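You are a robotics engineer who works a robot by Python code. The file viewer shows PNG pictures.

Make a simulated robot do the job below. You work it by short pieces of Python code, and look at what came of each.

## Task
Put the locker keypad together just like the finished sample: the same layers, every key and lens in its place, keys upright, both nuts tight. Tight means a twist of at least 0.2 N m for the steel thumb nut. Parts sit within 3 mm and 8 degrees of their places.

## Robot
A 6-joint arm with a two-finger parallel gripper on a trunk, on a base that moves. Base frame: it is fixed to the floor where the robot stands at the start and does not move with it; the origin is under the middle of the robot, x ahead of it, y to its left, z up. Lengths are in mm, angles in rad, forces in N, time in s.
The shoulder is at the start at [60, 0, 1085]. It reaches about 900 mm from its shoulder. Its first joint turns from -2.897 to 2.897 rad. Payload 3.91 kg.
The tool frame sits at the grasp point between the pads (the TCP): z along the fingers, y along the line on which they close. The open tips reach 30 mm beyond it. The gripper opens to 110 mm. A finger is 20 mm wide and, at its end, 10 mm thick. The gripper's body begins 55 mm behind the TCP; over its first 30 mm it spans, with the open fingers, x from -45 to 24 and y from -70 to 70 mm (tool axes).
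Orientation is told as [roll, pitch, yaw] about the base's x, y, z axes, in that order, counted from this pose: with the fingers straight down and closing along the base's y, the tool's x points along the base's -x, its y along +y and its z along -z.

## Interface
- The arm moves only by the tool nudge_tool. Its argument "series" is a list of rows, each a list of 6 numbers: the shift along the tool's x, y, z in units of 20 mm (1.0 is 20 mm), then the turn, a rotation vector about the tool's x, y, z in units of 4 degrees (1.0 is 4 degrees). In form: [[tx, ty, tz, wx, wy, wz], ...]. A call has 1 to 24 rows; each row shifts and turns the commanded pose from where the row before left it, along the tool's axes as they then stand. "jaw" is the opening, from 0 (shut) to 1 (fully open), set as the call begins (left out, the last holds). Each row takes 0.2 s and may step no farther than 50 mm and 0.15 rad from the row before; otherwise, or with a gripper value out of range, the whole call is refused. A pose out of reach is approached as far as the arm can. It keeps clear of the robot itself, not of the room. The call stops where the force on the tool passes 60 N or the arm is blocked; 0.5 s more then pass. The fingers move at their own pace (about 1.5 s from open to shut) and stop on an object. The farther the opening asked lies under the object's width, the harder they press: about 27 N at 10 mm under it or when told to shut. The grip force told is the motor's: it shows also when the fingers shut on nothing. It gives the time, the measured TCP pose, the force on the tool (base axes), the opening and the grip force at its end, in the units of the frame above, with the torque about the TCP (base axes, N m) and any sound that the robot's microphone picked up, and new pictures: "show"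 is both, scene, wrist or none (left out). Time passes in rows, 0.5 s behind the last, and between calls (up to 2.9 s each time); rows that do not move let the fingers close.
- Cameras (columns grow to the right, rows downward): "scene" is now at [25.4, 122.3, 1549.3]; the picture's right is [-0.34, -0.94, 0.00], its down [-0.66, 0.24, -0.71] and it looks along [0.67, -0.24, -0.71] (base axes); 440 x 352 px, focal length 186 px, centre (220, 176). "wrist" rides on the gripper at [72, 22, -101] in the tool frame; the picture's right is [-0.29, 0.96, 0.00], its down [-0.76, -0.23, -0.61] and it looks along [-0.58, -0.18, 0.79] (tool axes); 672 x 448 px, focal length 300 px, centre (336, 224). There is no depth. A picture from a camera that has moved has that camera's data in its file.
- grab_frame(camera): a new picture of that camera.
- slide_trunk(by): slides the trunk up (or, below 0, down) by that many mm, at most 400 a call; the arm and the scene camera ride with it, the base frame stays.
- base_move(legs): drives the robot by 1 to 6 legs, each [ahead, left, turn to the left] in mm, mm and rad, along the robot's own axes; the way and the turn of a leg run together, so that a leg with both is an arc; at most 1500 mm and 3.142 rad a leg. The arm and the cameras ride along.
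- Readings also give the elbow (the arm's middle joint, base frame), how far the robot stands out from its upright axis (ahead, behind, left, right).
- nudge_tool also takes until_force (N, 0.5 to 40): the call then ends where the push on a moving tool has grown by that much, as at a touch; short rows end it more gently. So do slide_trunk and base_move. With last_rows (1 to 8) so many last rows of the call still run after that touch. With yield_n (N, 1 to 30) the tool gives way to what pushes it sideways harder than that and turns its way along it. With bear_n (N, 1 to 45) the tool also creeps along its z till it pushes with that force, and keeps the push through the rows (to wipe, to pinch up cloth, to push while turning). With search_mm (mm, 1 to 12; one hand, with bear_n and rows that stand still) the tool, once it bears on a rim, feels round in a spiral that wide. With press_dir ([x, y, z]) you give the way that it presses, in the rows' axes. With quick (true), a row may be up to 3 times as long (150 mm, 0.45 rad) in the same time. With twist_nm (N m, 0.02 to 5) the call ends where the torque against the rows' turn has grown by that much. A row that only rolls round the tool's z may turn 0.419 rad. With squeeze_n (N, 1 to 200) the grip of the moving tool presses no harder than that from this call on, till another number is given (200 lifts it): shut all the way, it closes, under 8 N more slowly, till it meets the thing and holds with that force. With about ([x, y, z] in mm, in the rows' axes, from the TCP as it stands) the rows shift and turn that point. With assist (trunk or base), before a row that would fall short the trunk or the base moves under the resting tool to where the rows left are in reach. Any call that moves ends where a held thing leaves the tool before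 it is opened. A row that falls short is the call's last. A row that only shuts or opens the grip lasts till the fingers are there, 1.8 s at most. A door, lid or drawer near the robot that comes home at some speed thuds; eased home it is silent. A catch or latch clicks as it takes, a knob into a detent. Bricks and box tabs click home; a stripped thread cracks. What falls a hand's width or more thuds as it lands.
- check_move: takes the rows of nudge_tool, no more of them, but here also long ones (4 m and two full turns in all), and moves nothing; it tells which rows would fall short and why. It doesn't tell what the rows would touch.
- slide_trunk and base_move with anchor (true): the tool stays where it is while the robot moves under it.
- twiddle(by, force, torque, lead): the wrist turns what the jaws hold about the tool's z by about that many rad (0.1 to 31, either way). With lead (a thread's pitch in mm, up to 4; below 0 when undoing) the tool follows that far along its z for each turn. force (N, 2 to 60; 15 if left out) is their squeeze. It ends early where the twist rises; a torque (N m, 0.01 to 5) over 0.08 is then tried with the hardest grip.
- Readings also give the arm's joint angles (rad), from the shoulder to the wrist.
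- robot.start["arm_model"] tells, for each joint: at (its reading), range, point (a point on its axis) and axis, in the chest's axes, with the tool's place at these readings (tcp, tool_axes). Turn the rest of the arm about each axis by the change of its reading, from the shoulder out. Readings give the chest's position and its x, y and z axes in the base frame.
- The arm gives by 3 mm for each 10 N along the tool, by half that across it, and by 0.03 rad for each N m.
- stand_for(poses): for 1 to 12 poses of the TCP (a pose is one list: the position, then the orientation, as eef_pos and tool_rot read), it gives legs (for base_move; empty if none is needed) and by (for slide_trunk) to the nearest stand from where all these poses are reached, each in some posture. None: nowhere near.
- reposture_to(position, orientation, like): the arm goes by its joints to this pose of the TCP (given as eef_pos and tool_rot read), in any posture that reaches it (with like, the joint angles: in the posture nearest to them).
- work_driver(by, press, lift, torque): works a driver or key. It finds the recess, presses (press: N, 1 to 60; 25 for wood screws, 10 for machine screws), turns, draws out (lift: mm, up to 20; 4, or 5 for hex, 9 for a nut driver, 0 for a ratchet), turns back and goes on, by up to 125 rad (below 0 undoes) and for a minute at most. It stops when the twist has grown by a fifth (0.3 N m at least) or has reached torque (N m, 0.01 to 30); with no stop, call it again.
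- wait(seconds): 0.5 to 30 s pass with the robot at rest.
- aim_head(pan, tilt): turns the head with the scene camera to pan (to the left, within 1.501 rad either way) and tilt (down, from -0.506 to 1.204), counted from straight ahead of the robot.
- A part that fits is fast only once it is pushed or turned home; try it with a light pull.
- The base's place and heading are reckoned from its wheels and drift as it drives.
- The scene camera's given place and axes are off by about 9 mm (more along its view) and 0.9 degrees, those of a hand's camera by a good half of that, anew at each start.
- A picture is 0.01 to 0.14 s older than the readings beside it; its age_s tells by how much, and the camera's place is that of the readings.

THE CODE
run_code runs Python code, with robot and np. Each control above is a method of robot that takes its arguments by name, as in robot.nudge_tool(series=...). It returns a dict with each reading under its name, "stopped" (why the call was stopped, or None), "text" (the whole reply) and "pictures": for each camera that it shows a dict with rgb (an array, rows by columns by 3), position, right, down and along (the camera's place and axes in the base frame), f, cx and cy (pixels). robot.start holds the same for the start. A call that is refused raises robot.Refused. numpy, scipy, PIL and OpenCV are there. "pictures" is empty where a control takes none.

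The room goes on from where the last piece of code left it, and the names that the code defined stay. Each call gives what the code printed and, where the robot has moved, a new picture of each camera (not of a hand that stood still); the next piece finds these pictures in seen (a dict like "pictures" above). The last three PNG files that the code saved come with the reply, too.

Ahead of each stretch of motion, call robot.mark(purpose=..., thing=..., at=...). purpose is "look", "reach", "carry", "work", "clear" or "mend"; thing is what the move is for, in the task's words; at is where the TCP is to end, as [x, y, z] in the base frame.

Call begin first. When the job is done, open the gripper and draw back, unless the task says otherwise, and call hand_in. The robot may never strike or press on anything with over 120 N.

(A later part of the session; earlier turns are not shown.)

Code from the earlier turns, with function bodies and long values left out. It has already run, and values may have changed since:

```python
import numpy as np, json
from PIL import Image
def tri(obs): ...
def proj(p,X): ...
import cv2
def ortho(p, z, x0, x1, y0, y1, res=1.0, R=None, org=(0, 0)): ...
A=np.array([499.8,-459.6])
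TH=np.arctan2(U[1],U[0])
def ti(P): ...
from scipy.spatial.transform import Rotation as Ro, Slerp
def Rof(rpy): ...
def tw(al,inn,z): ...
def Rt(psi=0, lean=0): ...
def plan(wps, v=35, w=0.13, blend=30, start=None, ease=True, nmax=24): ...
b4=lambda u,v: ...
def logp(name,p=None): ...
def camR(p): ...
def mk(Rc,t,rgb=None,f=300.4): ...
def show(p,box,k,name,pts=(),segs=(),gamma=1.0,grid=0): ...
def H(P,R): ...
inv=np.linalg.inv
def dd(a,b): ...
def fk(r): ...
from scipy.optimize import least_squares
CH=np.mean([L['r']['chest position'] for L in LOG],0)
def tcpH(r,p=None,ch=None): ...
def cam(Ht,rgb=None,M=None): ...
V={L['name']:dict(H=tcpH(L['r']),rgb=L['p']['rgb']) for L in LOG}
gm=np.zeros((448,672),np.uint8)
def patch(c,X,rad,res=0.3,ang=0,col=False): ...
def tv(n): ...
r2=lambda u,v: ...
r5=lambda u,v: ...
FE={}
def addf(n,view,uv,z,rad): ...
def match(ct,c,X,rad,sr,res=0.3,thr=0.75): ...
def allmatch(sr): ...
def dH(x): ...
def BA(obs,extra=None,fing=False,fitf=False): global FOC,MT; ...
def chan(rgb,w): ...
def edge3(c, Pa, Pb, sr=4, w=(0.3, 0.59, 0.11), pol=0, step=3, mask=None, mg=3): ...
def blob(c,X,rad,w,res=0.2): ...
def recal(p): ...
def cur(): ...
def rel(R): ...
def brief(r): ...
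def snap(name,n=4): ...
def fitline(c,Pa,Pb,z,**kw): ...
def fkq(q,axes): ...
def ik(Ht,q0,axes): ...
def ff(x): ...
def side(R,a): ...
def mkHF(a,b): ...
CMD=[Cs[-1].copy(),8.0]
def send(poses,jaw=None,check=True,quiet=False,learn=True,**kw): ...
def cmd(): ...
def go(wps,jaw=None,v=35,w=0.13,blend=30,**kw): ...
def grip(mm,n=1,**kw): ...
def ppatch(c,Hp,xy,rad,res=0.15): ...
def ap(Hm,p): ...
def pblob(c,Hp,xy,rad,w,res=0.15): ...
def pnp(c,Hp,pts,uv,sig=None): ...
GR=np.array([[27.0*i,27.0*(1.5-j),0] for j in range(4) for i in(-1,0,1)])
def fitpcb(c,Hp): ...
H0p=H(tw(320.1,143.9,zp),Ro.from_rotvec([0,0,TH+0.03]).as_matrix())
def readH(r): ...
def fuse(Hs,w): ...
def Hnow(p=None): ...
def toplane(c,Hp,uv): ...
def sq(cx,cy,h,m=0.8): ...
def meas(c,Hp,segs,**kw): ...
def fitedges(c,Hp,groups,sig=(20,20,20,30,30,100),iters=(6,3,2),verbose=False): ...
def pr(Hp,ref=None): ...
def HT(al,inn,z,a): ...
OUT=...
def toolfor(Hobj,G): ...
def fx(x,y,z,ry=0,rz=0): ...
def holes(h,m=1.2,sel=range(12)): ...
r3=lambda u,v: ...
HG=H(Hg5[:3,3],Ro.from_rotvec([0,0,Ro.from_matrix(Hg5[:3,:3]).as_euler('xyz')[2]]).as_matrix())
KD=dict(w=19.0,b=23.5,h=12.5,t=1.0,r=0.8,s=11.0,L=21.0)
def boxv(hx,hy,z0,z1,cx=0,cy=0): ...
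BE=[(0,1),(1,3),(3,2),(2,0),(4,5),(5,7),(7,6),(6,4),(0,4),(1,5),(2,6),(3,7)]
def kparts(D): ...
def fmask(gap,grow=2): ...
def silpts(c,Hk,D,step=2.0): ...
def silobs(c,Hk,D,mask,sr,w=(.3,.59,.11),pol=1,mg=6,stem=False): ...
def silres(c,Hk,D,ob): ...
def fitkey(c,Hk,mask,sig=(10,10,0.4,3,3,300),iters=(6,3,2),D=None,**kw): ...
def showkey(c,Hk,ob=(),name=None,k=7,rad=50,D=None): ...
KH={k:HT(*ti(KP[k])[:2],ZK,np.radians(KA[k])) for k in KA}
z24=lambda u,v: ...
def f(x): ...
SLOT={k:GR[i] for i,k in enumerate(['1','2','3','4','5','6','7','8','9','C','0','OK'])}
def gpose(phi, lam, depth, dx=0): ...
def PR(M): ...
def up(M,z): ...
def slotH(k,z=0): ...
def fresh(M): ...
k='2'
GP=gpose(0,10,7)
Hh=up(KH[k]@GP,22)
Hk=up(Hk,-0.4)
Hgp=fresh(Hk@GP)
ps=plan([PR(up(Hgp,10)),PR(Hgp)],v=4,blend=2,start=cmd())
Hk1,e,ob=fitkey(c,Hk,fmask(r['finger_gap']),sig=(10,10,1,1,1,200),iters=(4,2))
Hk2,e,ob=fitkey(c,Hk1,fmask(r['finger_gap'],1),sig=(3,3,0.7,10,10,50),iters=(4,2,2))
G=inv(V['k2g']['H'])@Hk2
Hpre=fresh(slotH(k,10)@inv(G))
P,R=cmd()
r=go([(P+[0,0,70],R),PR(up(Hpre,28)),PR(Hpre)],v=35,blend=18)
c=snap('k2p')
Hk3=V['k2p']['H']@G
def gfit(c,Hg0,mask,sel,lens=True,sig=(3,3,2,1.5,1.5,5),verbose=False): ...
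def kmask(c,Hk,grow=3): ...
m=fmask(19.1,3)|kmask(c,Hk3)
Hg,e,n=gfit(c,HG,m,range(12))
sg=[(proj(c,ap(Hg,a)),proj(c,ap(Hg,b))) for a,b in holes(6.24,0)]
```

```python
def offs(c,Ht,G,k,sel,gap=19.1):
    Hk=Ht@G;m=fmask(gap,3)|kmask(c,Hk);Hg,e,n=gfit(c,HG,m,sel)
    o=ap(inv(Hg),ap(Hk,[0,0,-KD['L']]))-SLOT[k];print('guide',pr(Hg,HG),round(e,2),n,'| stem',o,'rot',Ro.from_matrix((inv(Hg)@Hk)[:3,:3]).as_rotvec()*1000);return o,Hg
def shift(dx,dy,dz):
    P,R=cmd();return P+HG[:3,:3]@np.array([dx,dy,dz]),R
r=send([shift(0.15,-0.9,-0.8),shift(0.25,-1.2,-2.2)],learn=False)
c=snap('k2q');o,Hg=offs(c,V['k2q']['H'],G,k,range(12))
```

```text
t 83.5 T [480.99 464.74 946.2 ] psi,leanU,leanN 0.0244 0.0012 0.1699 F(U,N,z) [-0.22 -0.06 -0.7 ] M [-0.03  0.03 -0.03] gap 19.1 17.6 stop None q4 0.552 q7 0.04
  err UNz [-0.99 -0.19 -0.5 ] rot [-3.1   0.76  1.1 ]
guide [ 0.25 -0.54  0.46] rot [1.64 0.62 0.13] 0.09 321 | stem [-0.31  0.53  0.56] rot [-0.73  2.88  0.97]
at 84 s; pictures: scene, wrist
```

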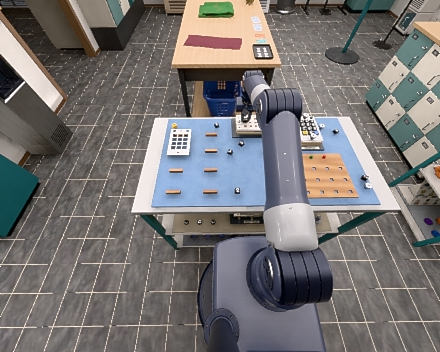

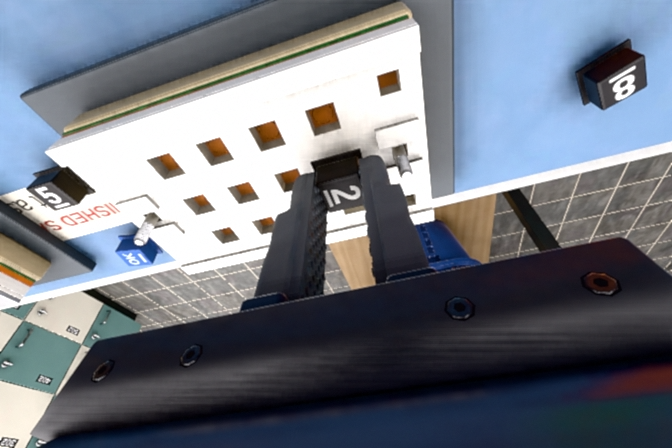

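```python
r=send([shift(0.3,-0.5,-0.5),shift(0.3,-0.5,-2.5),shift(0.3,-0.5,-4.5),shift(0.3,-0.5,-6.0),shift(0.3,-0.5,-7.2)],until_force=4,learn=False)
c=snap('k2s');o,Hg=offs(c,V['k2s']['H'],G,k,range(12));showkey(c,V['k2s']['H']@G,(),'b.png')
```

```text
t 85.3 T [481.13 466.66 938.98] psi,leanU,leanN 0.0248 0.0029 0.1700 F(U,N,z) [ 1.47 -0.29  1.1 ] M [ 0.   -0.05 -0.01] gap 19.1 17.7 stop stopped in row 5: the force on the tool changed by as much as was asked; the commanded pose now lies on the row's line, as far along as the tool got q4 0.536 q7 0.04
  | stopped in row 5: the force on the tool changed by as much as was asked; the commanded pose now lies on the row's line, as far along as the tool got
guide [ 0.64 -0.03  0.06] rot [ 1.11  0.83 -0.7 ] 0.1 337 | stem [ 1.2  -0.25 -6.24] rot [-1.96  2.59  1.97]
at 85 s; pictures: scene, wrist, b.png
```

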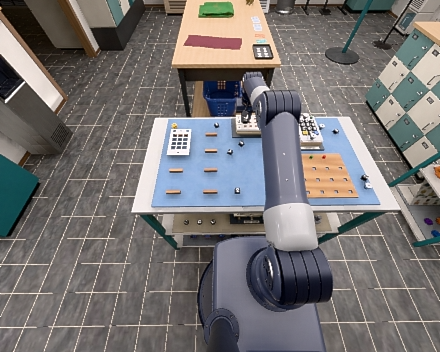

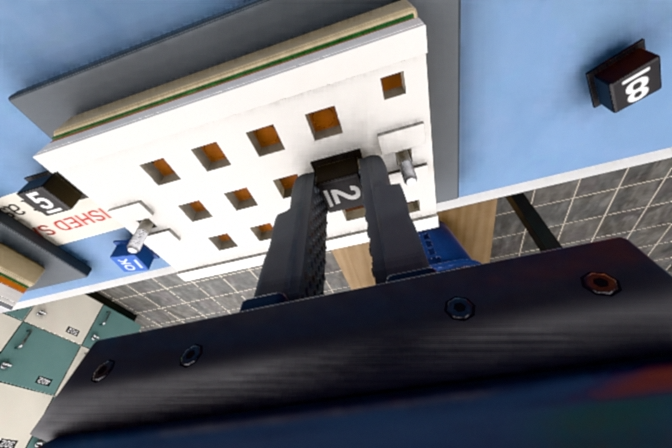

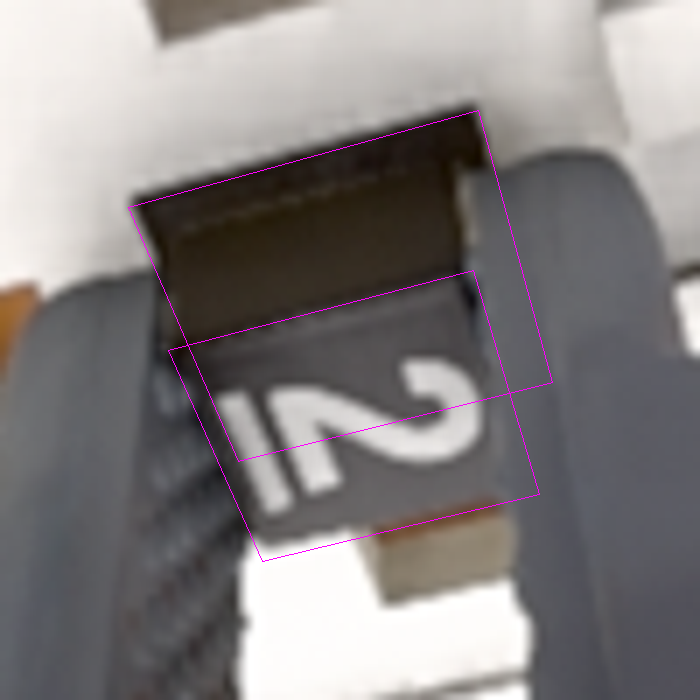

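```python
def tipH(al,inn,z,psi,lam):
    R=Rt(np.radians(psi),np.radians(lam));return H(tw(al,inn,z)-30*R[:,2],R)
robot.mark(purpose="clear",thing="key 2",at=[*(cmd()[0]+[0,0,35])])
r=grip(26)
c=snap('k2r')
robot.mark(purpose="reach",thing="yellow C key",at=[*tw(115,455,900)])
P,R=cmd();Hv=tipH(140,415,945,31,22)
r=go([(P+[0,0,35],R),PR(Hv)],v=38,blend=15)
c=snap('kCv');Image.fromarray(ortho(c,879,60,230,380,520,0.15,R=TH,org=A)).rotate(-90,expand=True).save('a.png')
```

```text
t 86.1 T [481.5  466.62 938.9 ] psi,leanU,leanN 0.0255 0.0037 0.1693 F(U,N,z) [ 0.12 -0.94 -0.2 ] M [-0.03  0.01 -0.01] gap 26.2 0.0 stop None q4 0.536 q7 0.04
  | mean force: [0.16, -0.59, 0.3]
  err UNz [ 0.37 -0.04 -0.08] rot [-0.71 -0.9   0.51]
t 89.3 T [146.75 403.35 971.38] psi,leanU,leanN 0.5350 -0.1922 0.3199 F(U,N,z) [ 0.22  0.06 -0.2 ] M [-0.01  0.05  0.  ] gap 26.2 0.0 stop None q4 0.550 q7 0.00
  err UNz [ 0.96 -2.01 -1.44] rot [-2.43  1.   -5.24]
at 89 s; pictures: scene, wrist, a.png
```

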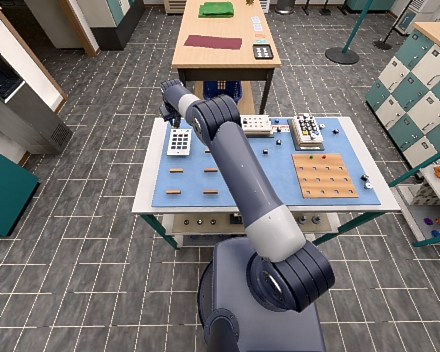

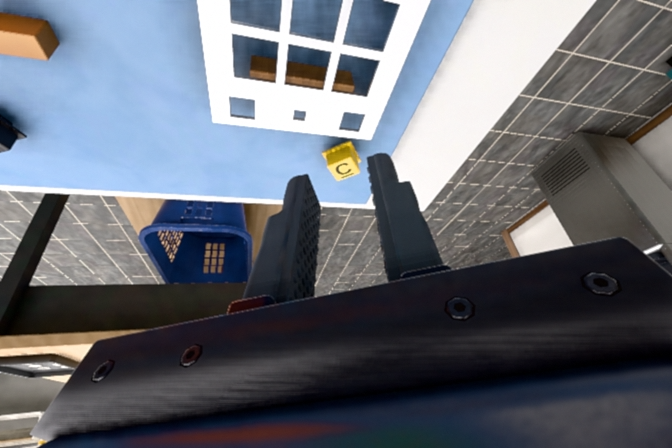

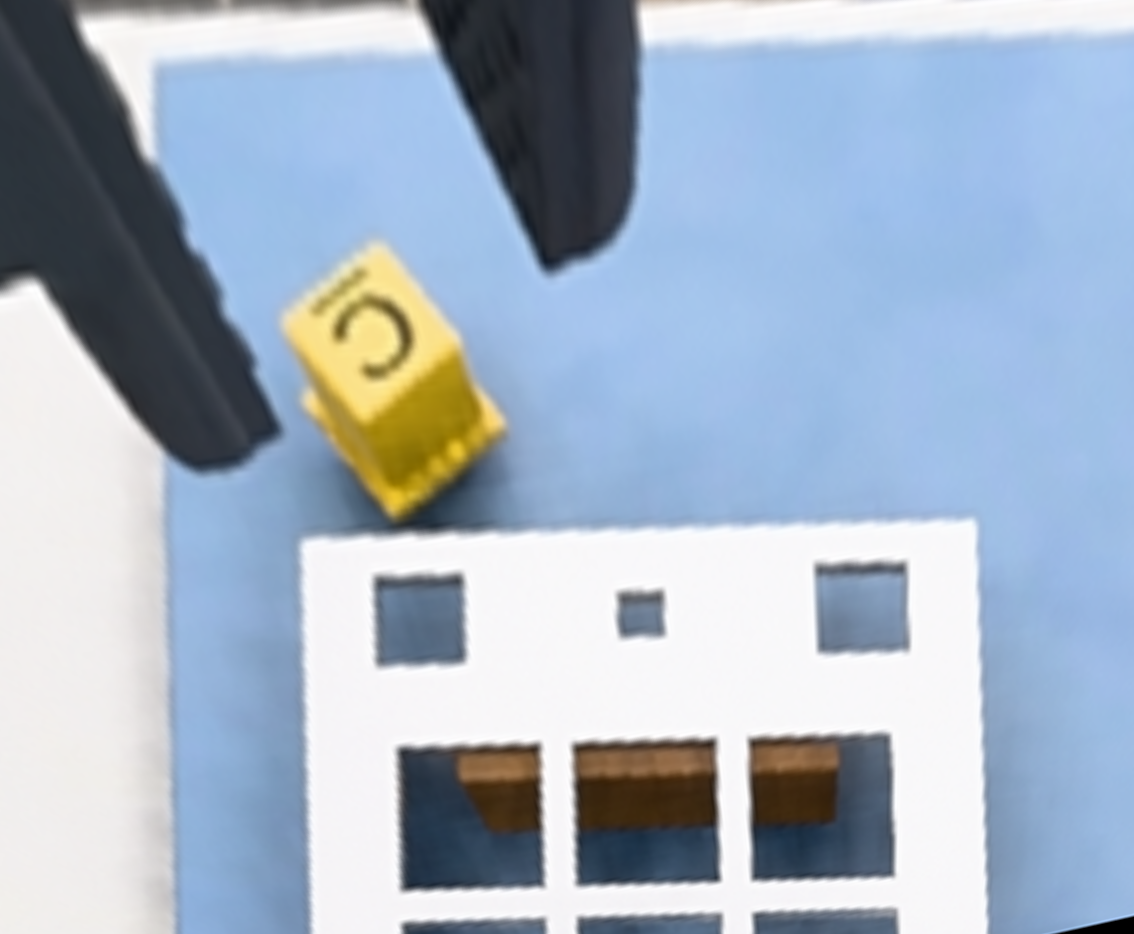

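```python
ZK=878.4
KH['C']=HT(116,470.5,ZK,np.radians(217))
Hk,e,ob=fitkey(c,KH['C'],fmask(26.2,1),sig=(10,10,0.1,1,1,200),iters=(4,3,2),w=(0,0,1));print(pr(Hk),e,len(ob));KH['C']=Hk
showkey(c,Hk,ob,'a.png',k=10,rad=35)
WIN=[s_ for k_ in range(12) for s_ in sq(GR[k_,0],GR[k_,1],10.8,2)]
meas(c,HT(159.5,357.5,877,0.03),sq(0,40.5,10.8,2)+sq(-34,70.8,6.8,2),sr=6,pol=1,mask=fmask(26))
Hf,e,n=fitedges(c,HT(159.5,357.5,877,0.03),[(OUT,dict(pol=0,mask=fmask(26)|kmask(c,Hk,5)))],sig=(10,10,10,2,2,50),iters=(8,3,2));print(pr(Hf),e,n)
meas(c,Hf,sq(0,40.5,10.8,2)+sq(-34,70.8,6.8,2)+sq(0,70.8,3.6),sr=4,pol=1,mask=fmask(26))
def wrist_r(M):
    W=M[:3,3]-205*M[:3,2];sh=CH+60*np.array([np.cos(1.7795),np.sin(1.7795),0]);return np.linalg.norm(W-sh)
k='C';GP=gpose(270,31,5.5,4);Hgp=Hk@GP;print(wrist_r(Hgp),wrist_r(slotH('C')@GP))
for gap in(26,30):
    pts=np.array([[10,sg*(gap/2+10),z] for sg in(-1,1) for z in np.arange(30,10,-2)]);Q=ap(inv(Hf)@Hgp,pts);print(gap,'least distance beyond the face edge',(Q[Q[:,2]<1.5][:,1]-83.8).min())
```

```text
[115.28 470.54 878.38] rot [    0.       0.07 -2467.57] 0.11564583609577395 22
(-8.8, 29.7, 0) (8.8, 29.7, 0) 12 31.04 0.04
(10.8, 31.7, 0) (10.8, 49.3, 0) 12 9.27 0.06
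(8.8, 51.3, 0) (-8.8, 51.3, 0) 11 52.83 0.05
(-10.8, 49.3, 0) (-10.8, 31.7, 0) 11 -12.47 0.05
(-38.8, 64.0, 0) (-29.2, 64.0, 0) 5 65.37 0.06
(-27.2, 66.0, 0) (-27.2, 75.6, 0) 5 -28.33 0.04
(-29.2, 77.6, 0) (-38.8, 77.6, 0) 5 78.91 0.09
(-40.8, 75.6, 0) (-40.8, 66.0, 0) 5 -42.0 0.02
[157.53 359.7  875.81] rot [ 0.04  0.2  27.78] 0.07485773799794426 129
(-8.8, 29.7, 0) (8.8, 29.7, 0) 12 29.39 0.03
(10.8, 31.7, 0) (10.8, 49.3, 0) 11 10.96 0.06
(8.8, 51.3, 0) (-8.8, 51.3, 0) 11 51.33 0.06
(-10.8, 49.3, 0) (-10.8, 31.7, 0) 11 -10.92 0.05
(-38.8, 64.0, 0) (-29.2, 64.0, 0) 5 63.92 0.07
(-27.2, 66.0, 0) (-27.2, 75.6, 0) 5 -26.94 0.01
(-29.2, 77.6, 0) (-38.8, 77.6, 0) 5 77.53 0.06
(-40.8, 75.6, 0) (-40.8, 66.0, 0) 5 -40.72 0.02
(-2.8, 67.2, 0) (2.8, 67.2, 0) 4 67.24 0.08
(3.6, 68.0, 0) (3.6, 73.6, 0) 3 3.63 0.06
(2.8, 74.39999999999999, 0) (-2.8, 74.39999999999999, 0) 3 74.18 0.08
(-3.6, 73.6, 0) (-3.6, 68.0, 0) 3 -3.52 0.05
693.4075393722246 673.3117595084066
26 least distance beyond the face edge 6.560010500201017
30 least distance beyond the face edge 5.355635705578777
at 89 s; pictures: a.png
```

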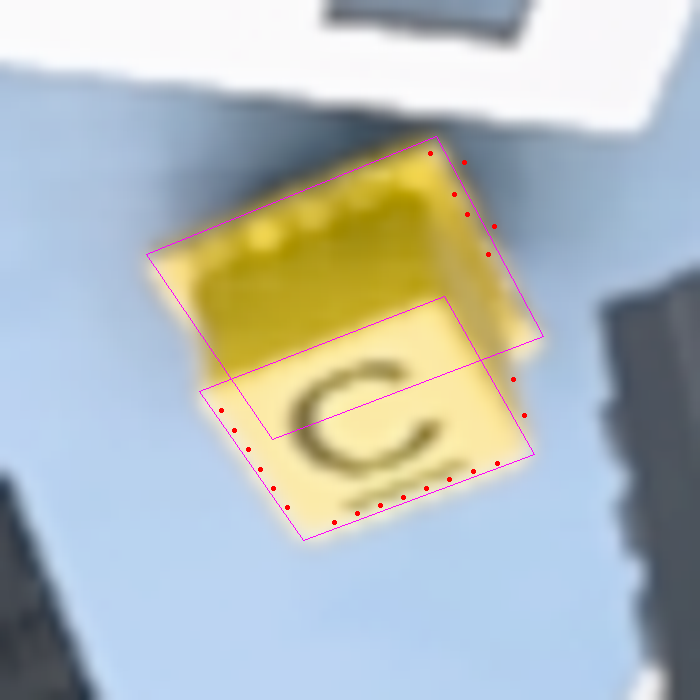

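```python
HFace=Hf
KW={'C':dict(w=(-1,-0.3,1.3),mg=5),'OK':dict(w=(1,0.3,-0.6),mg=5)}
Hk,e,ob=fitkey(c,KH['C'],fmask(26.2,1),sig=(10,10,0.1,1,1,200),iters=(3,2,2),**KW['C']);print(pr(Hk),e,len(ob));KH['C']=Hk
GP=gpose(270,32.5,5.5,3.5);Hgp=fresh(Hk@GP);print(wrist_r(Hgp))
robot.mark(purpose="reach",thing="yellow C key",at=[*Hgp[:3,3]])
r=go([PR(up(Hgp,18))],jaw=31,v=20)
c=snap('kCh');Hk,e,ob=fitkey(c,KH['C'],fmask(31,1),sig=(10,10,0.1,1,1,200),iters=(4,2,2),**KW['C']);print(pr(Hk),e,len(ob))
Hk2,e,ob2=fitkey(c,Hk,fmask(31,1),sig=(10,10,5,1,1,200),iters=(2,),**KW['C']);print(pr(Hk2),e)
Hf,e,n=fitedges(c,HFace,[([s_ for k_ in range(12) for s_ in sq(GR[k_,0],GR[k_,1],10.95,2)],dict(pol=1,mask=fmask(31)))],sig=(10,10,10,2,2,50),iters=(4,3,2));print(pr(Hf),e,n)
showkey(c,Hk,ob,'a.png')
```

```text
[114.95 471.77 878.39] rot [    0.01     0.04 -2469.22] 0.06283754485992805 20
689.239312916857
t 90.9 T [123.59 461.88 918.16] psi,leanU,leanN 0.6800 -0.3364 0.4193 F(U,N,z) [-0.35 -0.24  0.7 ] M [ 0.04 -0.02 -0.04] gap 31.4 0.0 stop None q4 0.250 q7 -0.24
  err UNz [ 0.79 -0.02  1.96] rot [ 1.32 -1.14  6.5 ]
[113.95 472.85 879.14] rot [   -0.24     0.13 -2461.93] 0.13241085937580974 57
[114.17 472.48 879.45] rot [   -0.36     0.42 -2463.09] 0.09399918282211095
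[158.28 360.32 877.34] rot [ 4.51 10.83 39.19] 0.15260698297009165 57
at 91 s; pictures: scene, wrist, a.png
```

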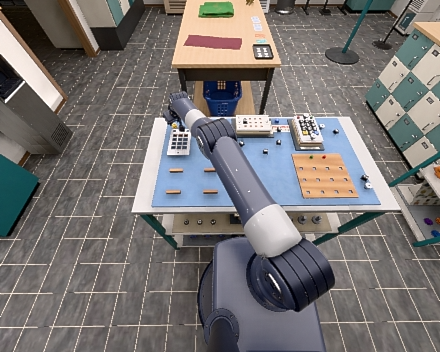

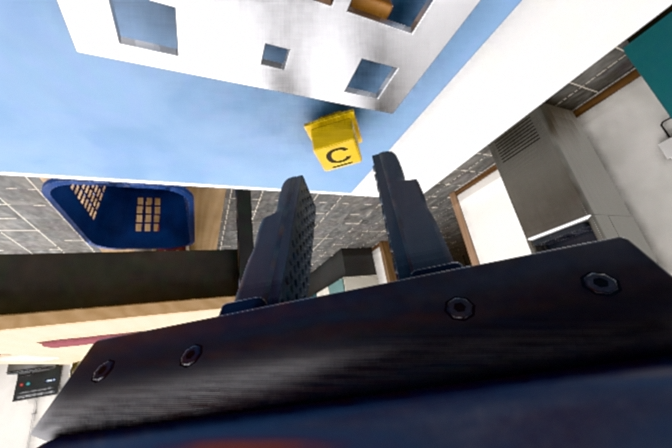

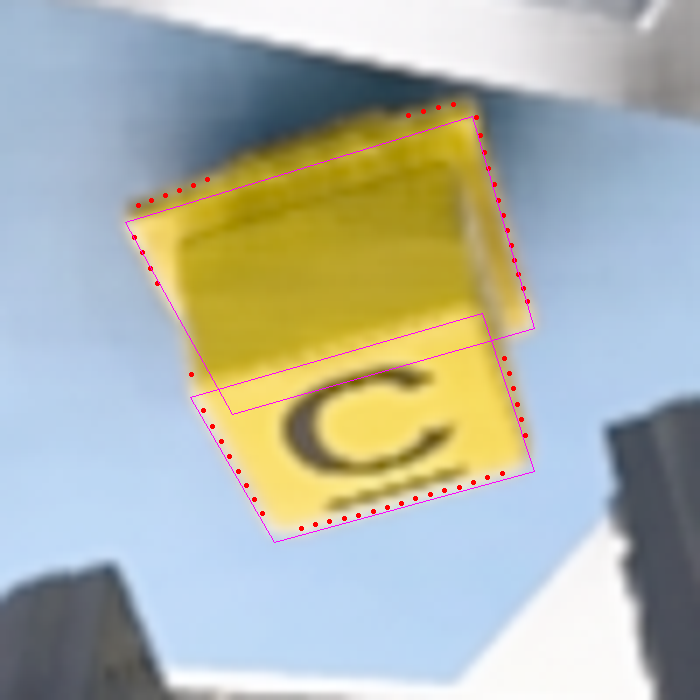

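```python
def corr(Htarget,Htrue):
    C_=CMD[0];return fresh(H(C_[:3,3]+Htarget[:3,3]-Htrue[:3,3],Htarget[:3,:3]@Htrue[:3,:3].T@C_[:3,:3]))
def takekey(k,Hk,GP,hv,jaw=31,close=13,v=4):
    global G
    kw=KW.get(k,{})
    Hc_=corr(Hk@GP,V[hv]['H']);dz=CMD[0][2,3]-Hc_[2,3]
    r=send(plan([PR(up(Hc_,dz*0.6)),PR(Hc_)],v=v,blend=2,start=cmd()),jaw=jaw,until_force=5)
    assert not r['stopped']
    c=snap('k'+k+'a');Hk1,e,ob=fitkey(c,Hk,fmask(r['finger_gap'],1),sig=(10,10,1,1,1,200),iters=(4,2),**kw);print(pr(Hk1),round(e,2),len(ob),'in tool',(inv(V['k'+k+'a']['H'])@Hk1)[:3,3],'want',inv(GP)[:3,3])
    r=grip(close)
    c=snap('k'+k+'g');Hk2,e,ob=fitkey(c,Hk1,fmask(r['finger_gap'],1),sig=(3,3,0.3,5,5,50),iters=(4,2,2),**kw);G=inv(V['k'+k+'g']['H'])@Hk2
    print(pr(Hk2),round(e,2),len(ob),'in tool',G[:3,3],Ro.from_matrix((GP@G)[:3,:3]).as_rotvec()*1000)
    showkey(c,Hk2,ob,'a.png');return G
G=takekey('C',Hk,GP,'kCh')
```

```text
t 92.7 T [120.48 462.5  899.64] psi,leanU,leanN 0.6772 -0.3364 0.4207 F(U,N,z) [-0.31 -0.55 -0.2 ] M [-0.   -0.01  0.01] gap 31.4 0.1 stop None q4 0.204 q7 -0.23
  err UNz [-0.87 -0.54  2.01] rot [ 2.6  -0.78  1.1 ]
[113.57 473.66 879.12] rot [   -0.31    -0.08 -2481.91] 0.11 61 in tool [ 0.07 -1.57 24.31] want [-0.   -0.   23.48]
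t 93.5 T [120.37 462.62 899.54] psi,leanU,leanN 0.6771 -0.3360 0.4202 F(U,N,z) [ 0.37 -0.18 -0.2 ] M [-0.01 -0.02 -0.03] gap 19.4 16.0 stop None q4 0.199 q7 -0.23
  | mean force: [-0.1, -0.04, 0.01]
  err UNz [-0.77 -0.28  1.41] rot [ 1.33 -0.97  0.72]
[112.72 473.41 879.16] rot [    4.76    -4.09 -2485.51] 0.18 35 in tool [-0.17 -0.76 24.29] [  5.57  -5.26 -20.23]
at 94 s; pictures: scene, wrist, a.png
```

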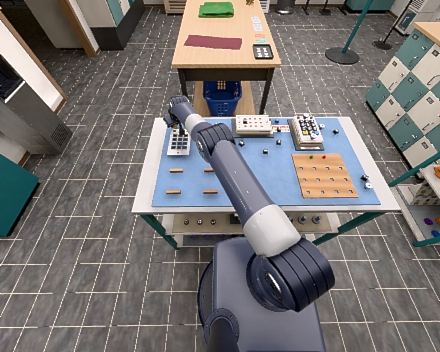

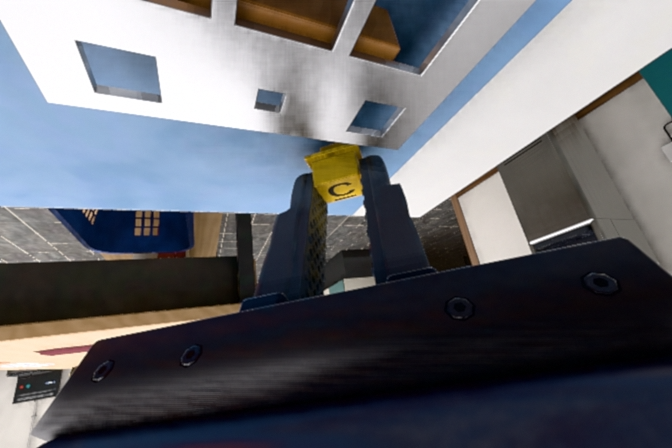

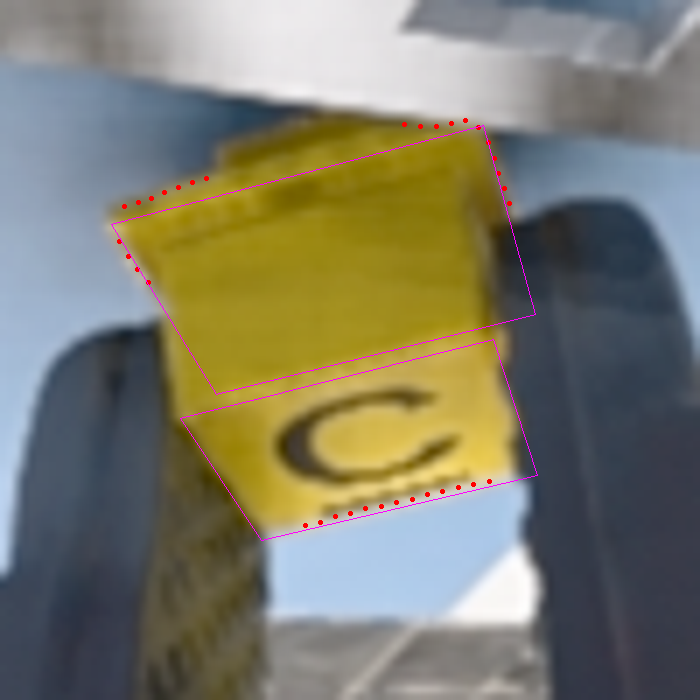

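```python
def snapG(G,GP):
    # the pads fix y, yaw and roll; keep x, z and the pitch
    rv=Ro.from_matrix(G[:3,:3]@GP[:3,:3]).as_rotvec();Rk=Ro.from_rotvec([0,rv[1],0]).as_matrix()@GP[:3,:3].T
    return H(np.array([G[0,3],-0.45,G[2,3]]),Rk)
def refit(c,Ht,G,k,gap,mask=None,stem=False,sig=(1,1,0.5,15,15,15)):
    m=fmask(gap,1) if mask is None else fmask(gap,1)|mask
    Hk,e,ob=fitkey(c,Ht@G,m,sig=sig,iters=(2.5,2),stem=stem,**KW.get(k,{}));G2=inv(Ht)@Hk
    print('refit',(inv(G)@G2)[:3,3],Ro.from_matrix((inv(G)@G2)[:3,:3]).as_rotvec()*1000,round(e,2),len(ob),'stem bottom moves',ap(inv(G)@G2,[0,0,-KD['L']])-[0,0,-KD['L']]);return G2,ob
placed=['2']
def free(): return [i for i,k_ in enumerate(SLOT) if k_ not in placed]
def pmask(c,grow=3):
    m=np.zeros((448,672),np.uint8)
    for k_ in placed:
        if k_ in SLOT: m|=kmask(c,slotH(k_),grow)
    return m
def offs(c,Ht,G,k,gap=19.2):
    Hk=Ht@G;m=fmask(gap,3)|kmask(c,Hk)|pmask(c,5);Hg,e,n=gfit(c,HG,m,free())
    o=ap(inv(Hg),ap(Hk,[0,0,-KD['L']]))-SLOT[k];print('guide',pr(Hg,HG),round(e,2),n,'| stem',o,'rot',Ro.from_matrix((inv(Hg)@Hk)[:3,:3]).as_rotvec()*1000);return o,Hg
def showall(c,Hg,Hk,ob=()):
    sg=[(proj(c,ap(Hg,a)),proj(c,ap(Hg,b))) for a,b in holes(6.24,0,free())]
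    a=show(c,(170,30,510,270),3,None,segs=sg);b=showkey(c,Hk,ob,None,k=7,rad=42)
    cc=Image.new('RGB',(1020+588,720));cc.paste(a,(0,0));cc.paste(b,(1020,0));cc.save('a.png')
G=snapG(G,GP);k='C'
Hpre=fresh(slotH(k,9.5)@inv(G));print(ti(Hpre[:3,3]),rel(Hpre[:3,:3]),wrist_r(Hpre))
robot.mark(purpose="carry",thing="yellow C key",at=[*up(Hpre,-9.5)[:3,3]])
P,R=cmd()
r=go([(P+[0,0,60],R),(tw(300,420,985),Rt(np.radians(-10),np.radians(32.5))),PR(up(Hpre,32)),PR(Hpre)],v=40,w=0.14,blend=18)
c=snap('kCp');G2,ob=refit(c,V['kCp']['H'],G,k,19.4,stem=True);o,Hg=offs(c,V['kCp']['H'],G2,k);showall(c,Hg,V['kCp']['H']@G2,ob)
```

```text
[549.58 445.76 945.56] [-1.55  0.54  0.01] 674.365075937225
t 98.6 T [549.45 445.91 943.25] psi,leanU,leanN -1.5526 0.5395 0.0167 F(U,N,z) [ 0.04 -0.31 -0.9 ] M [-0.02 -0.02  0.  ] gap 19.3 15.8 stop None q4 0.407 q7 1.78
  err UNz [-0.12  0.16 -2.31] rot [5.74 2.75 0.69]
refit [-0.41 -0.54 -0.66] [-57.23  -6.33  -2.03] 0.09 35 stem bottom moves [-0.28 -1.73 -0.63]
guide [-0.53 -1.46 -0.04] rot [ 2.96  0.04 -2.23] 0.15 343 | stem [ 0.75 -0.09  0.53] rot [-57.54 -12.24   0.74]
at 99 s; pictures: scene, wrist, a.png
```

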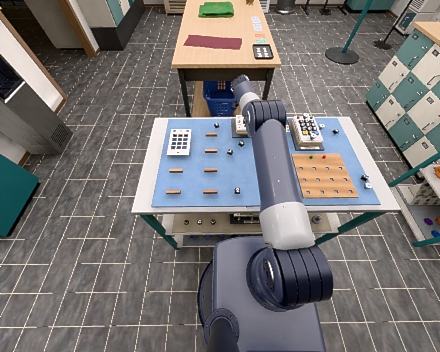

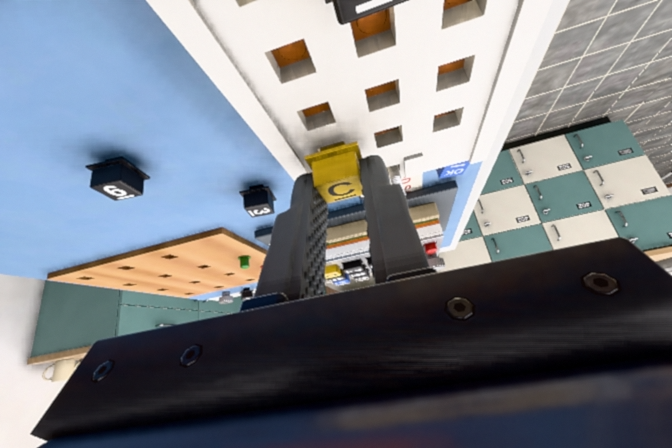

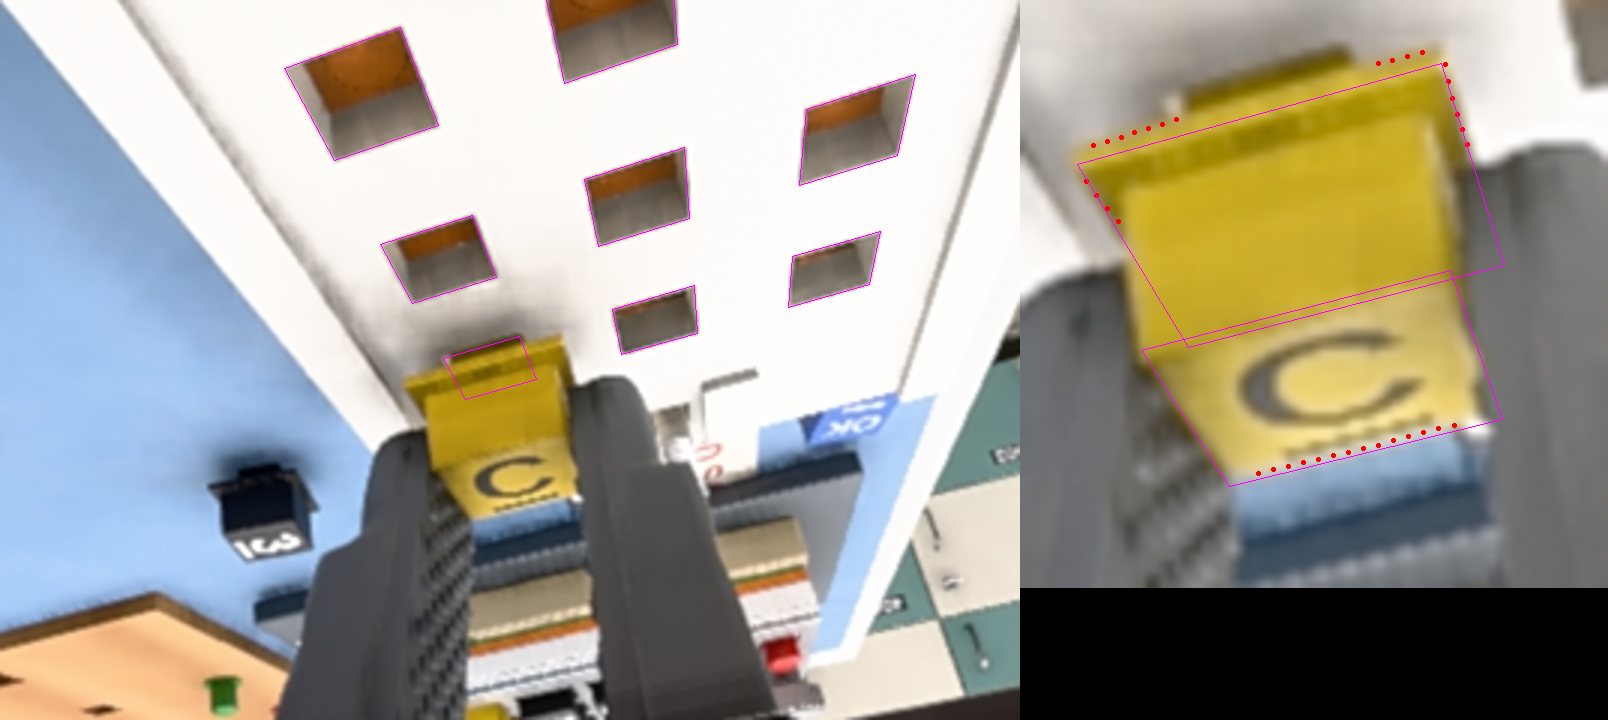

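```python
def overlay(vn,G,box=(295,130,375,215),k=9):
    c=tv(vn);Hk=V[vn]['H']@G;segs=[]
    for i,(v,r_) in enumerate(kparts(dict(KD,r=0))):
        uv=proj(c,ap(Hk,v));segs+=[(uv[a],uv[b]) for a,b in (BE[4:8] if i==0 else BE[0:4])]
    return show(c,box,k,None,segs=segs,gamma=0.8,grid=10)
a=overlay('kCg',G);b=overlay('kCp',G);cc=Image.new('RGB',(1440,765));cc.paste(a,(0,0));cc.paste(b,(720,0));cc.save('a.png')
o,Hg=offs(c,V['kCp']['H'],G,k)
print(ap(inv(Hg),ap(HG,[0,0,0])))
```

```text
guide [-0.53 -1.46 -0.04] rot [ 2.96  0.04 -2.23] 0.15 343 | stem [1.02 1.64 1.16] rot [-0.33 -5.83  2.93]
[0.53 1.46 0.04]
at 99 s; pictures: a.png
```

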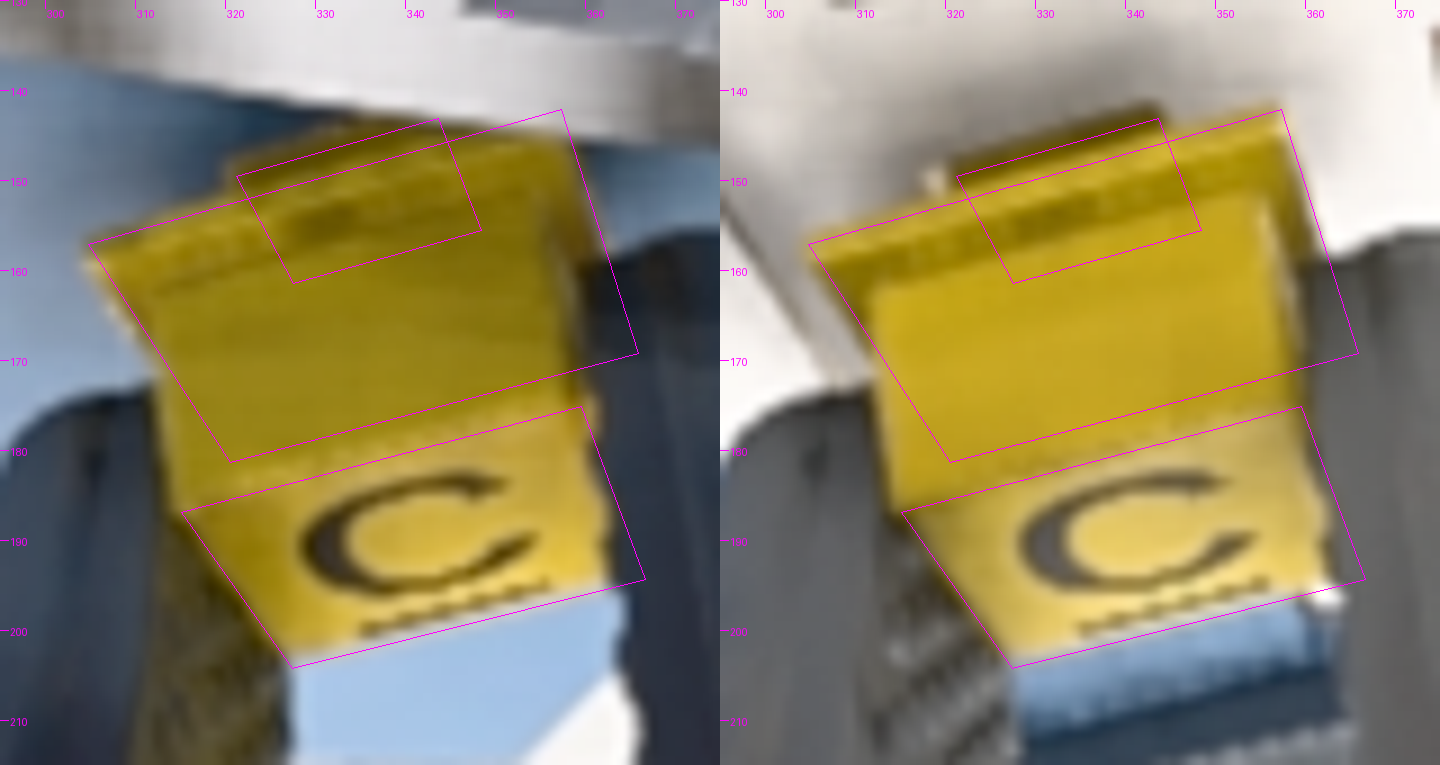

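```python
cs={}
for vn in('W9','P1'):
    c_=tv(vn);Hp,e=fitpcb(c_,H0p);Href=HT(320,144.5,875.7,0.03);cs[vn]=cam(Href@inv(Hp)@V[vn]['H'],V[vn]['rgb'])
zs=[]
for k_ in('0','2'):
    X=np.r_[FE['k'+k_]['X'][:2],879.5]
    for it in range(3):
        m=match(cs['P1'],cs['W9'],X,7,3,res=0.2);X,e=tri([(cs['P1'],*proj(cs['P1'],X)),(cs['W9'],*m[0])])
    print(k_,ti(X),e,m[1]);zs.append(X[2])
zt=np.mean(zs)-0.1
st=[(k_,vn) for k_ in '02' for vn in('W9','P1')]
H00={'0':HT(434.4,95,zt,0.016),'2':HT(438.2,130,zt,1.656)}
OB2={s_:fitkey(cs[s_[1]],H00[s_[0]],gm,sig=(10,10,3,1,1,200))[2] for s_ in st}
def f(x):
    D=dict(KD,w=x[0],b=x[1],h=x[2],t=x[3],r=x[4]);o=[]
    for k_,vn in st:
        i=5+3*'02'.index(k_);o.append(silres(cs[vn],HT(x[i],x[i+1],zt,x[i+2]/1000),D,OB2[k_,vn])/0.3)
    return np.r_[np.concatenate(o),(x[3]-1.3)/0.3,(x[4]-1)/0.3]
so=least_squares(f,[19.5,24,13,1.2,1,434.4,95,16,438.2,130,1656],loss='soft_l1');print(so.x,np.sqrt(np.diag(np.linalg.inv(so.jac.T@so.jac))))
for s_ in st: print(s_,pr(fitkey(cs[s_[1]],H00[s_[0]],gm,sig=(10,10,5,1,1,200))[0]))
```

```text
0 [434.14  94.32 880.03] [0.031237050241528338, 0.031237050241574017] 0.99083203
2 [438.35 129.23 880.05] [0.002176827055466117, 0.0021768270555225107] 0.9950155
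[  19.58   23.77   13.25    1.29    1.22  434.26   94.88   14.66  438.09  129.82 1657.31] [0.1  0.07 0.16 0.14 0.24 0.11 0.03 2.59 0.13 0.06 3.93]
('0', 'W9') [435.18  95.12 878.47] rot [-0.03  0.01 16.79]
('0', 'P1') [434.65  94.98 879.49] rot [-0.13  0.03 13.85]
('2', 'W9') [436.28 130.25 877.86] rot [  -0.     -0.03 1652.43]
('2', 'P1') [438.45 129.96 879.66] rot [  -0.06   -0.11 1658.09]
at 99 s; pictures: none, as the robot has not moved
```

```python
KD.update(w=19.55,b=23.75,h=13.25,t=1.3,r=1.15,s=11.2,L=21.0)
FW=[s_ for k_ in range(12) for s_ in sq(GR[k_,0],GR[k_,1],10.95,2)]+sq(-33.85,70.8,6.85,1.5)+sq(33.85,70.8,6.85,1.5)+sq(0,70.8,3.55)+sq(0,-70.8,3.55)
for vn in('kCv','kCh','kCa','kCg'):
    c_=tv(vn);gap=V[vn]['r']['finger_gap']
    Hf,e,n=fitedges(c_,HFace,[(FW,dict(pol=1,mask=fmask(gap),step=2)),(OUT,dict(mask=fmask(gap)|kmask(c_,KH['C'],6)))],sig=(10,10,10,1,1,5),iters=(5,3,2));print(vn,pr(Hf),round(e,2),n)
    Hk,e,ob=fitkey(c_,H(np.r_[KH['C'][:2,3],Hf[2,3]+4.1],KH['C'][:3,:3]),fmask(gap,1),sig=(10,10,0.02,1,1,10),iters=(5,3,2),**KW['C']);print('   key',pr(Hk),round(e,2),'in tool',(inv(V[vn]['H'])@Hk)[:3,3])
print(G[:3,3])
```

```text
kCv [157.56 359.75 875.68] rot [-0.28  0.4  28.44] 0.17 564
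   key [115.58 470.31 879.78] rot [    0.01     0.04 -2468.09] 0.03 in tool [-34.    -7.58 112.39]
kCh [157.4  360.52 877.03] rot [-2.23  2.15 33.3 ] 0.45 366
   key [115.43 470.52 881.11] rot [    0.43     0.78 -2472.59] 0.3 in tool [ 9.93  1.   37.61]
kCa [156.6  360.48 877.23] rot [ 0.66 -5.1  22.75] 0.26 533
   key [114.91 471.34 880.67] rot [    1.37     0.54 -2493.31] 0.41 in tool [ 1.46 -1.17 21.58]
kCg [156.8  360.68 876.38] rot [10.33  0.44 24.66] 0.22 507
   key [113.86 471.32 880.47] rot [    0.94    -0.13 -2472.  ] 0.36 in tool [ 1.11 -0.35 21.92]
[-0.17 -0.45 24.29]
at 99 s; pictures: none, as the robot has not moved
```

```python
ct=cam(np.eye(4))
def along_ray(G,d):
    v=ct['position']-ap(G,[0,0,-8]);return H(G[:3,3]+d*v/np.linalg.norm(v),G[:3,:3])
G=along_ray(G,1.3);G=G@H(np.array([-0.25,0,0]),np.eye(3));o,Hg=offs(c,V['kCp']['H'],G,k)
dx,dy=-o[0],-o[1]
r=send([shift(dx*.7,dy*.7,0),shift(dx,dy,-0.3),shift(dx,dy,-1.5),shift(dx,dy,-3),shift(dx,dy,-5),shift(dx,dy,-7),shift(dx,dy,-8.5)],until_force=3,learn=False)
c=snap('kCs');o,Hg=offs(c,V['kCs']['H'],G,k);showall(c,Hg,V['kCs']['H']@G)
```

```text
guide [-0.53 -1.46 -0.04] rot [ 2.94  0.05 -2.23] 0.15 343 | stem [0.93 2.75 1.51] rot [-0.31 -5.84  2.93]
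t 100.3 T [552.3  445.48 935.8 ] psi,leanU,leanN -1.5525 0.5422 0.0167 F(U,N,z) [1.71 0.38 2.4 ] M [-0.   -0.07  0.01] gap 19.3 15.6 stop None q4 0.414 q7 1.79
  err UNz [-0.02  0.56 -0.8 ] rot [ 4.53 -0.98  0.65]
guide [-0.28 -1.48 -0.02] rot [ 2.56 -1.35 -0.74] 0.15 372 | stem [ 0.12 -0.17 -5.9 ] rot [-3.11 -4.31  1.53]
at 100 s; pictures: scene, wrist, a.png
```

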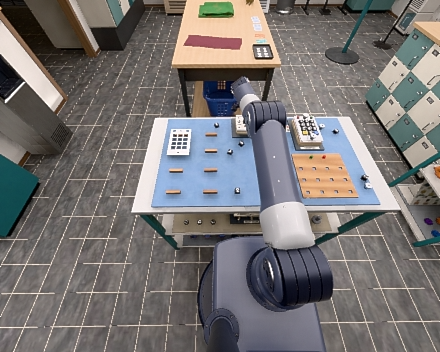

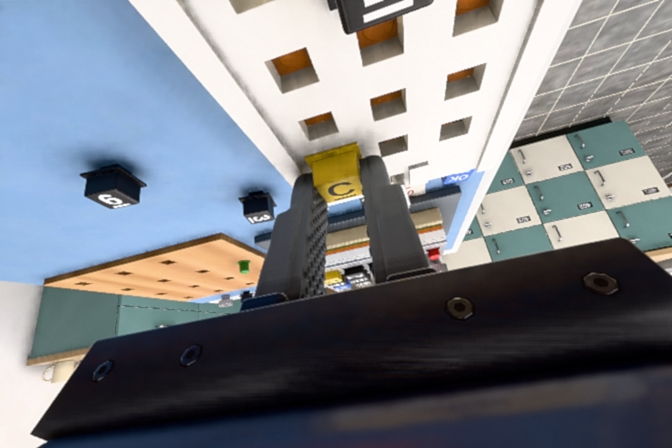

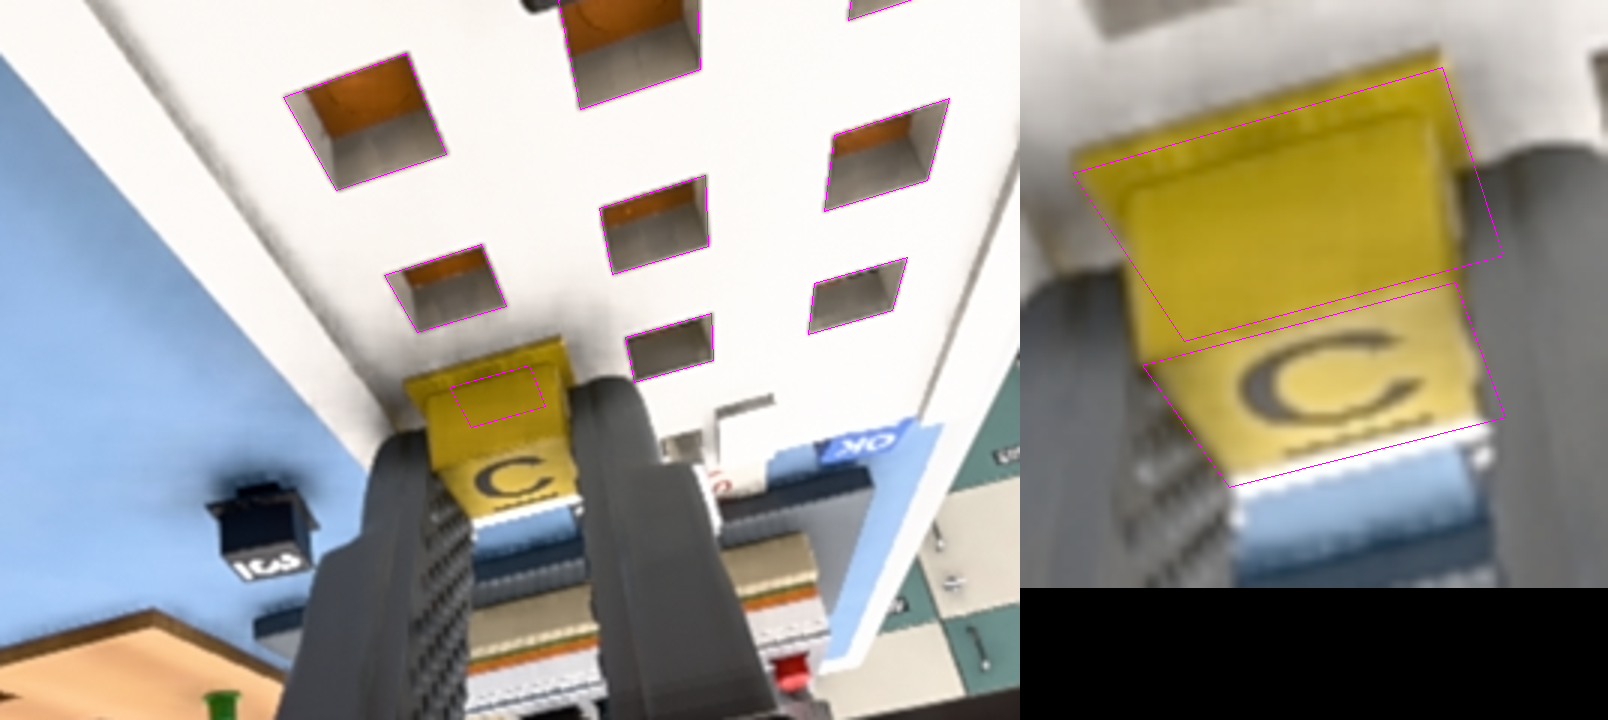

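```python
NAME={'C':'yellow C key','OK':'blue OK key'}
nm=lambda k:NAME.get(k,'key '+k)
ZK=879.4
def release(k,jaw=25):
    robot.mark(purpose="clear",thing=nm(k),at=[*(cmd()[0]+[0,0,35])])
    r=grip(jaw,quiet=True);placed.append(k);snap('k'+k+'r',2)
def hover(k,GP,via=(),h=20,rise=36,side_=0,v=38,jaw=None):
    Hk=KH[k].copy();Hk[2,3]=ZK;Hgp=fresh(Hk@GP);Hh=up(Hgp,h);print('wrist r',round(wrist_r(Hgp),1),rel(Hgp[:3,:3]))
    robot.mark(purpose="reach",thing=nm(k),at=[*Hgp[:3,3]])
    P,R=cmd()
    r=go([(P+[0,0,rise],R),*via,PR(up(Hh,28)),PR(Hh)],v=v,w=0.14,blend=16,jaw=jaw)
    c=snap('k'+k+'h');m=fmask(r['finger_gap'],1)
    Hk,e,ob=fitkey(c,Hk,m,sig=(10,10,0.05,1,1,200),iters=(7,4,2),**KW.get(k,{}));print(pr(Hk),round(e,2),len(ob),'shift',(inv(KH[k])@Hk)[:2,3]);KH[k]=Hk
    Hk2,e,ob2=fitkey(c,Hk,m,sig=(10,10,5,1,1,200),iters=(2,),**KW.get(k,{}));print(' free z',pr(Hk2),round(e,2))
    showkey(c,Hk,ob,'a.png');return Hk
release('C')
k='0';GP=gpose(0,10,7);Hk=hover(k,GP)
```

```text
wrist r 345.9 [-1.55  0.17  0.  ]
t 104.7 T [431.08  97.11 920.61] psi,leanU,leanN -1.5538 0.1721 0.0072 F(U,N,z) [-0.61 -0.49 -0.3 ] M [0.01 0.01 0.  ] gap 25.4 0.0 stop None q4 1.946 q7 2.18
  err UNz [ 1.62  2.26 -1.34] rot [4.19 1.54 1.7 ]
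[433.86  94.95 879.33] rot [-0.13 -0.03 13.01] 0.15 62 shift [-0.81  0.02]
 free z [434.47  94.86 878.31] rot [-0.13 -0.04 13.47] 0.05
at 105 s; pictures: scene, wrist, a.png
```

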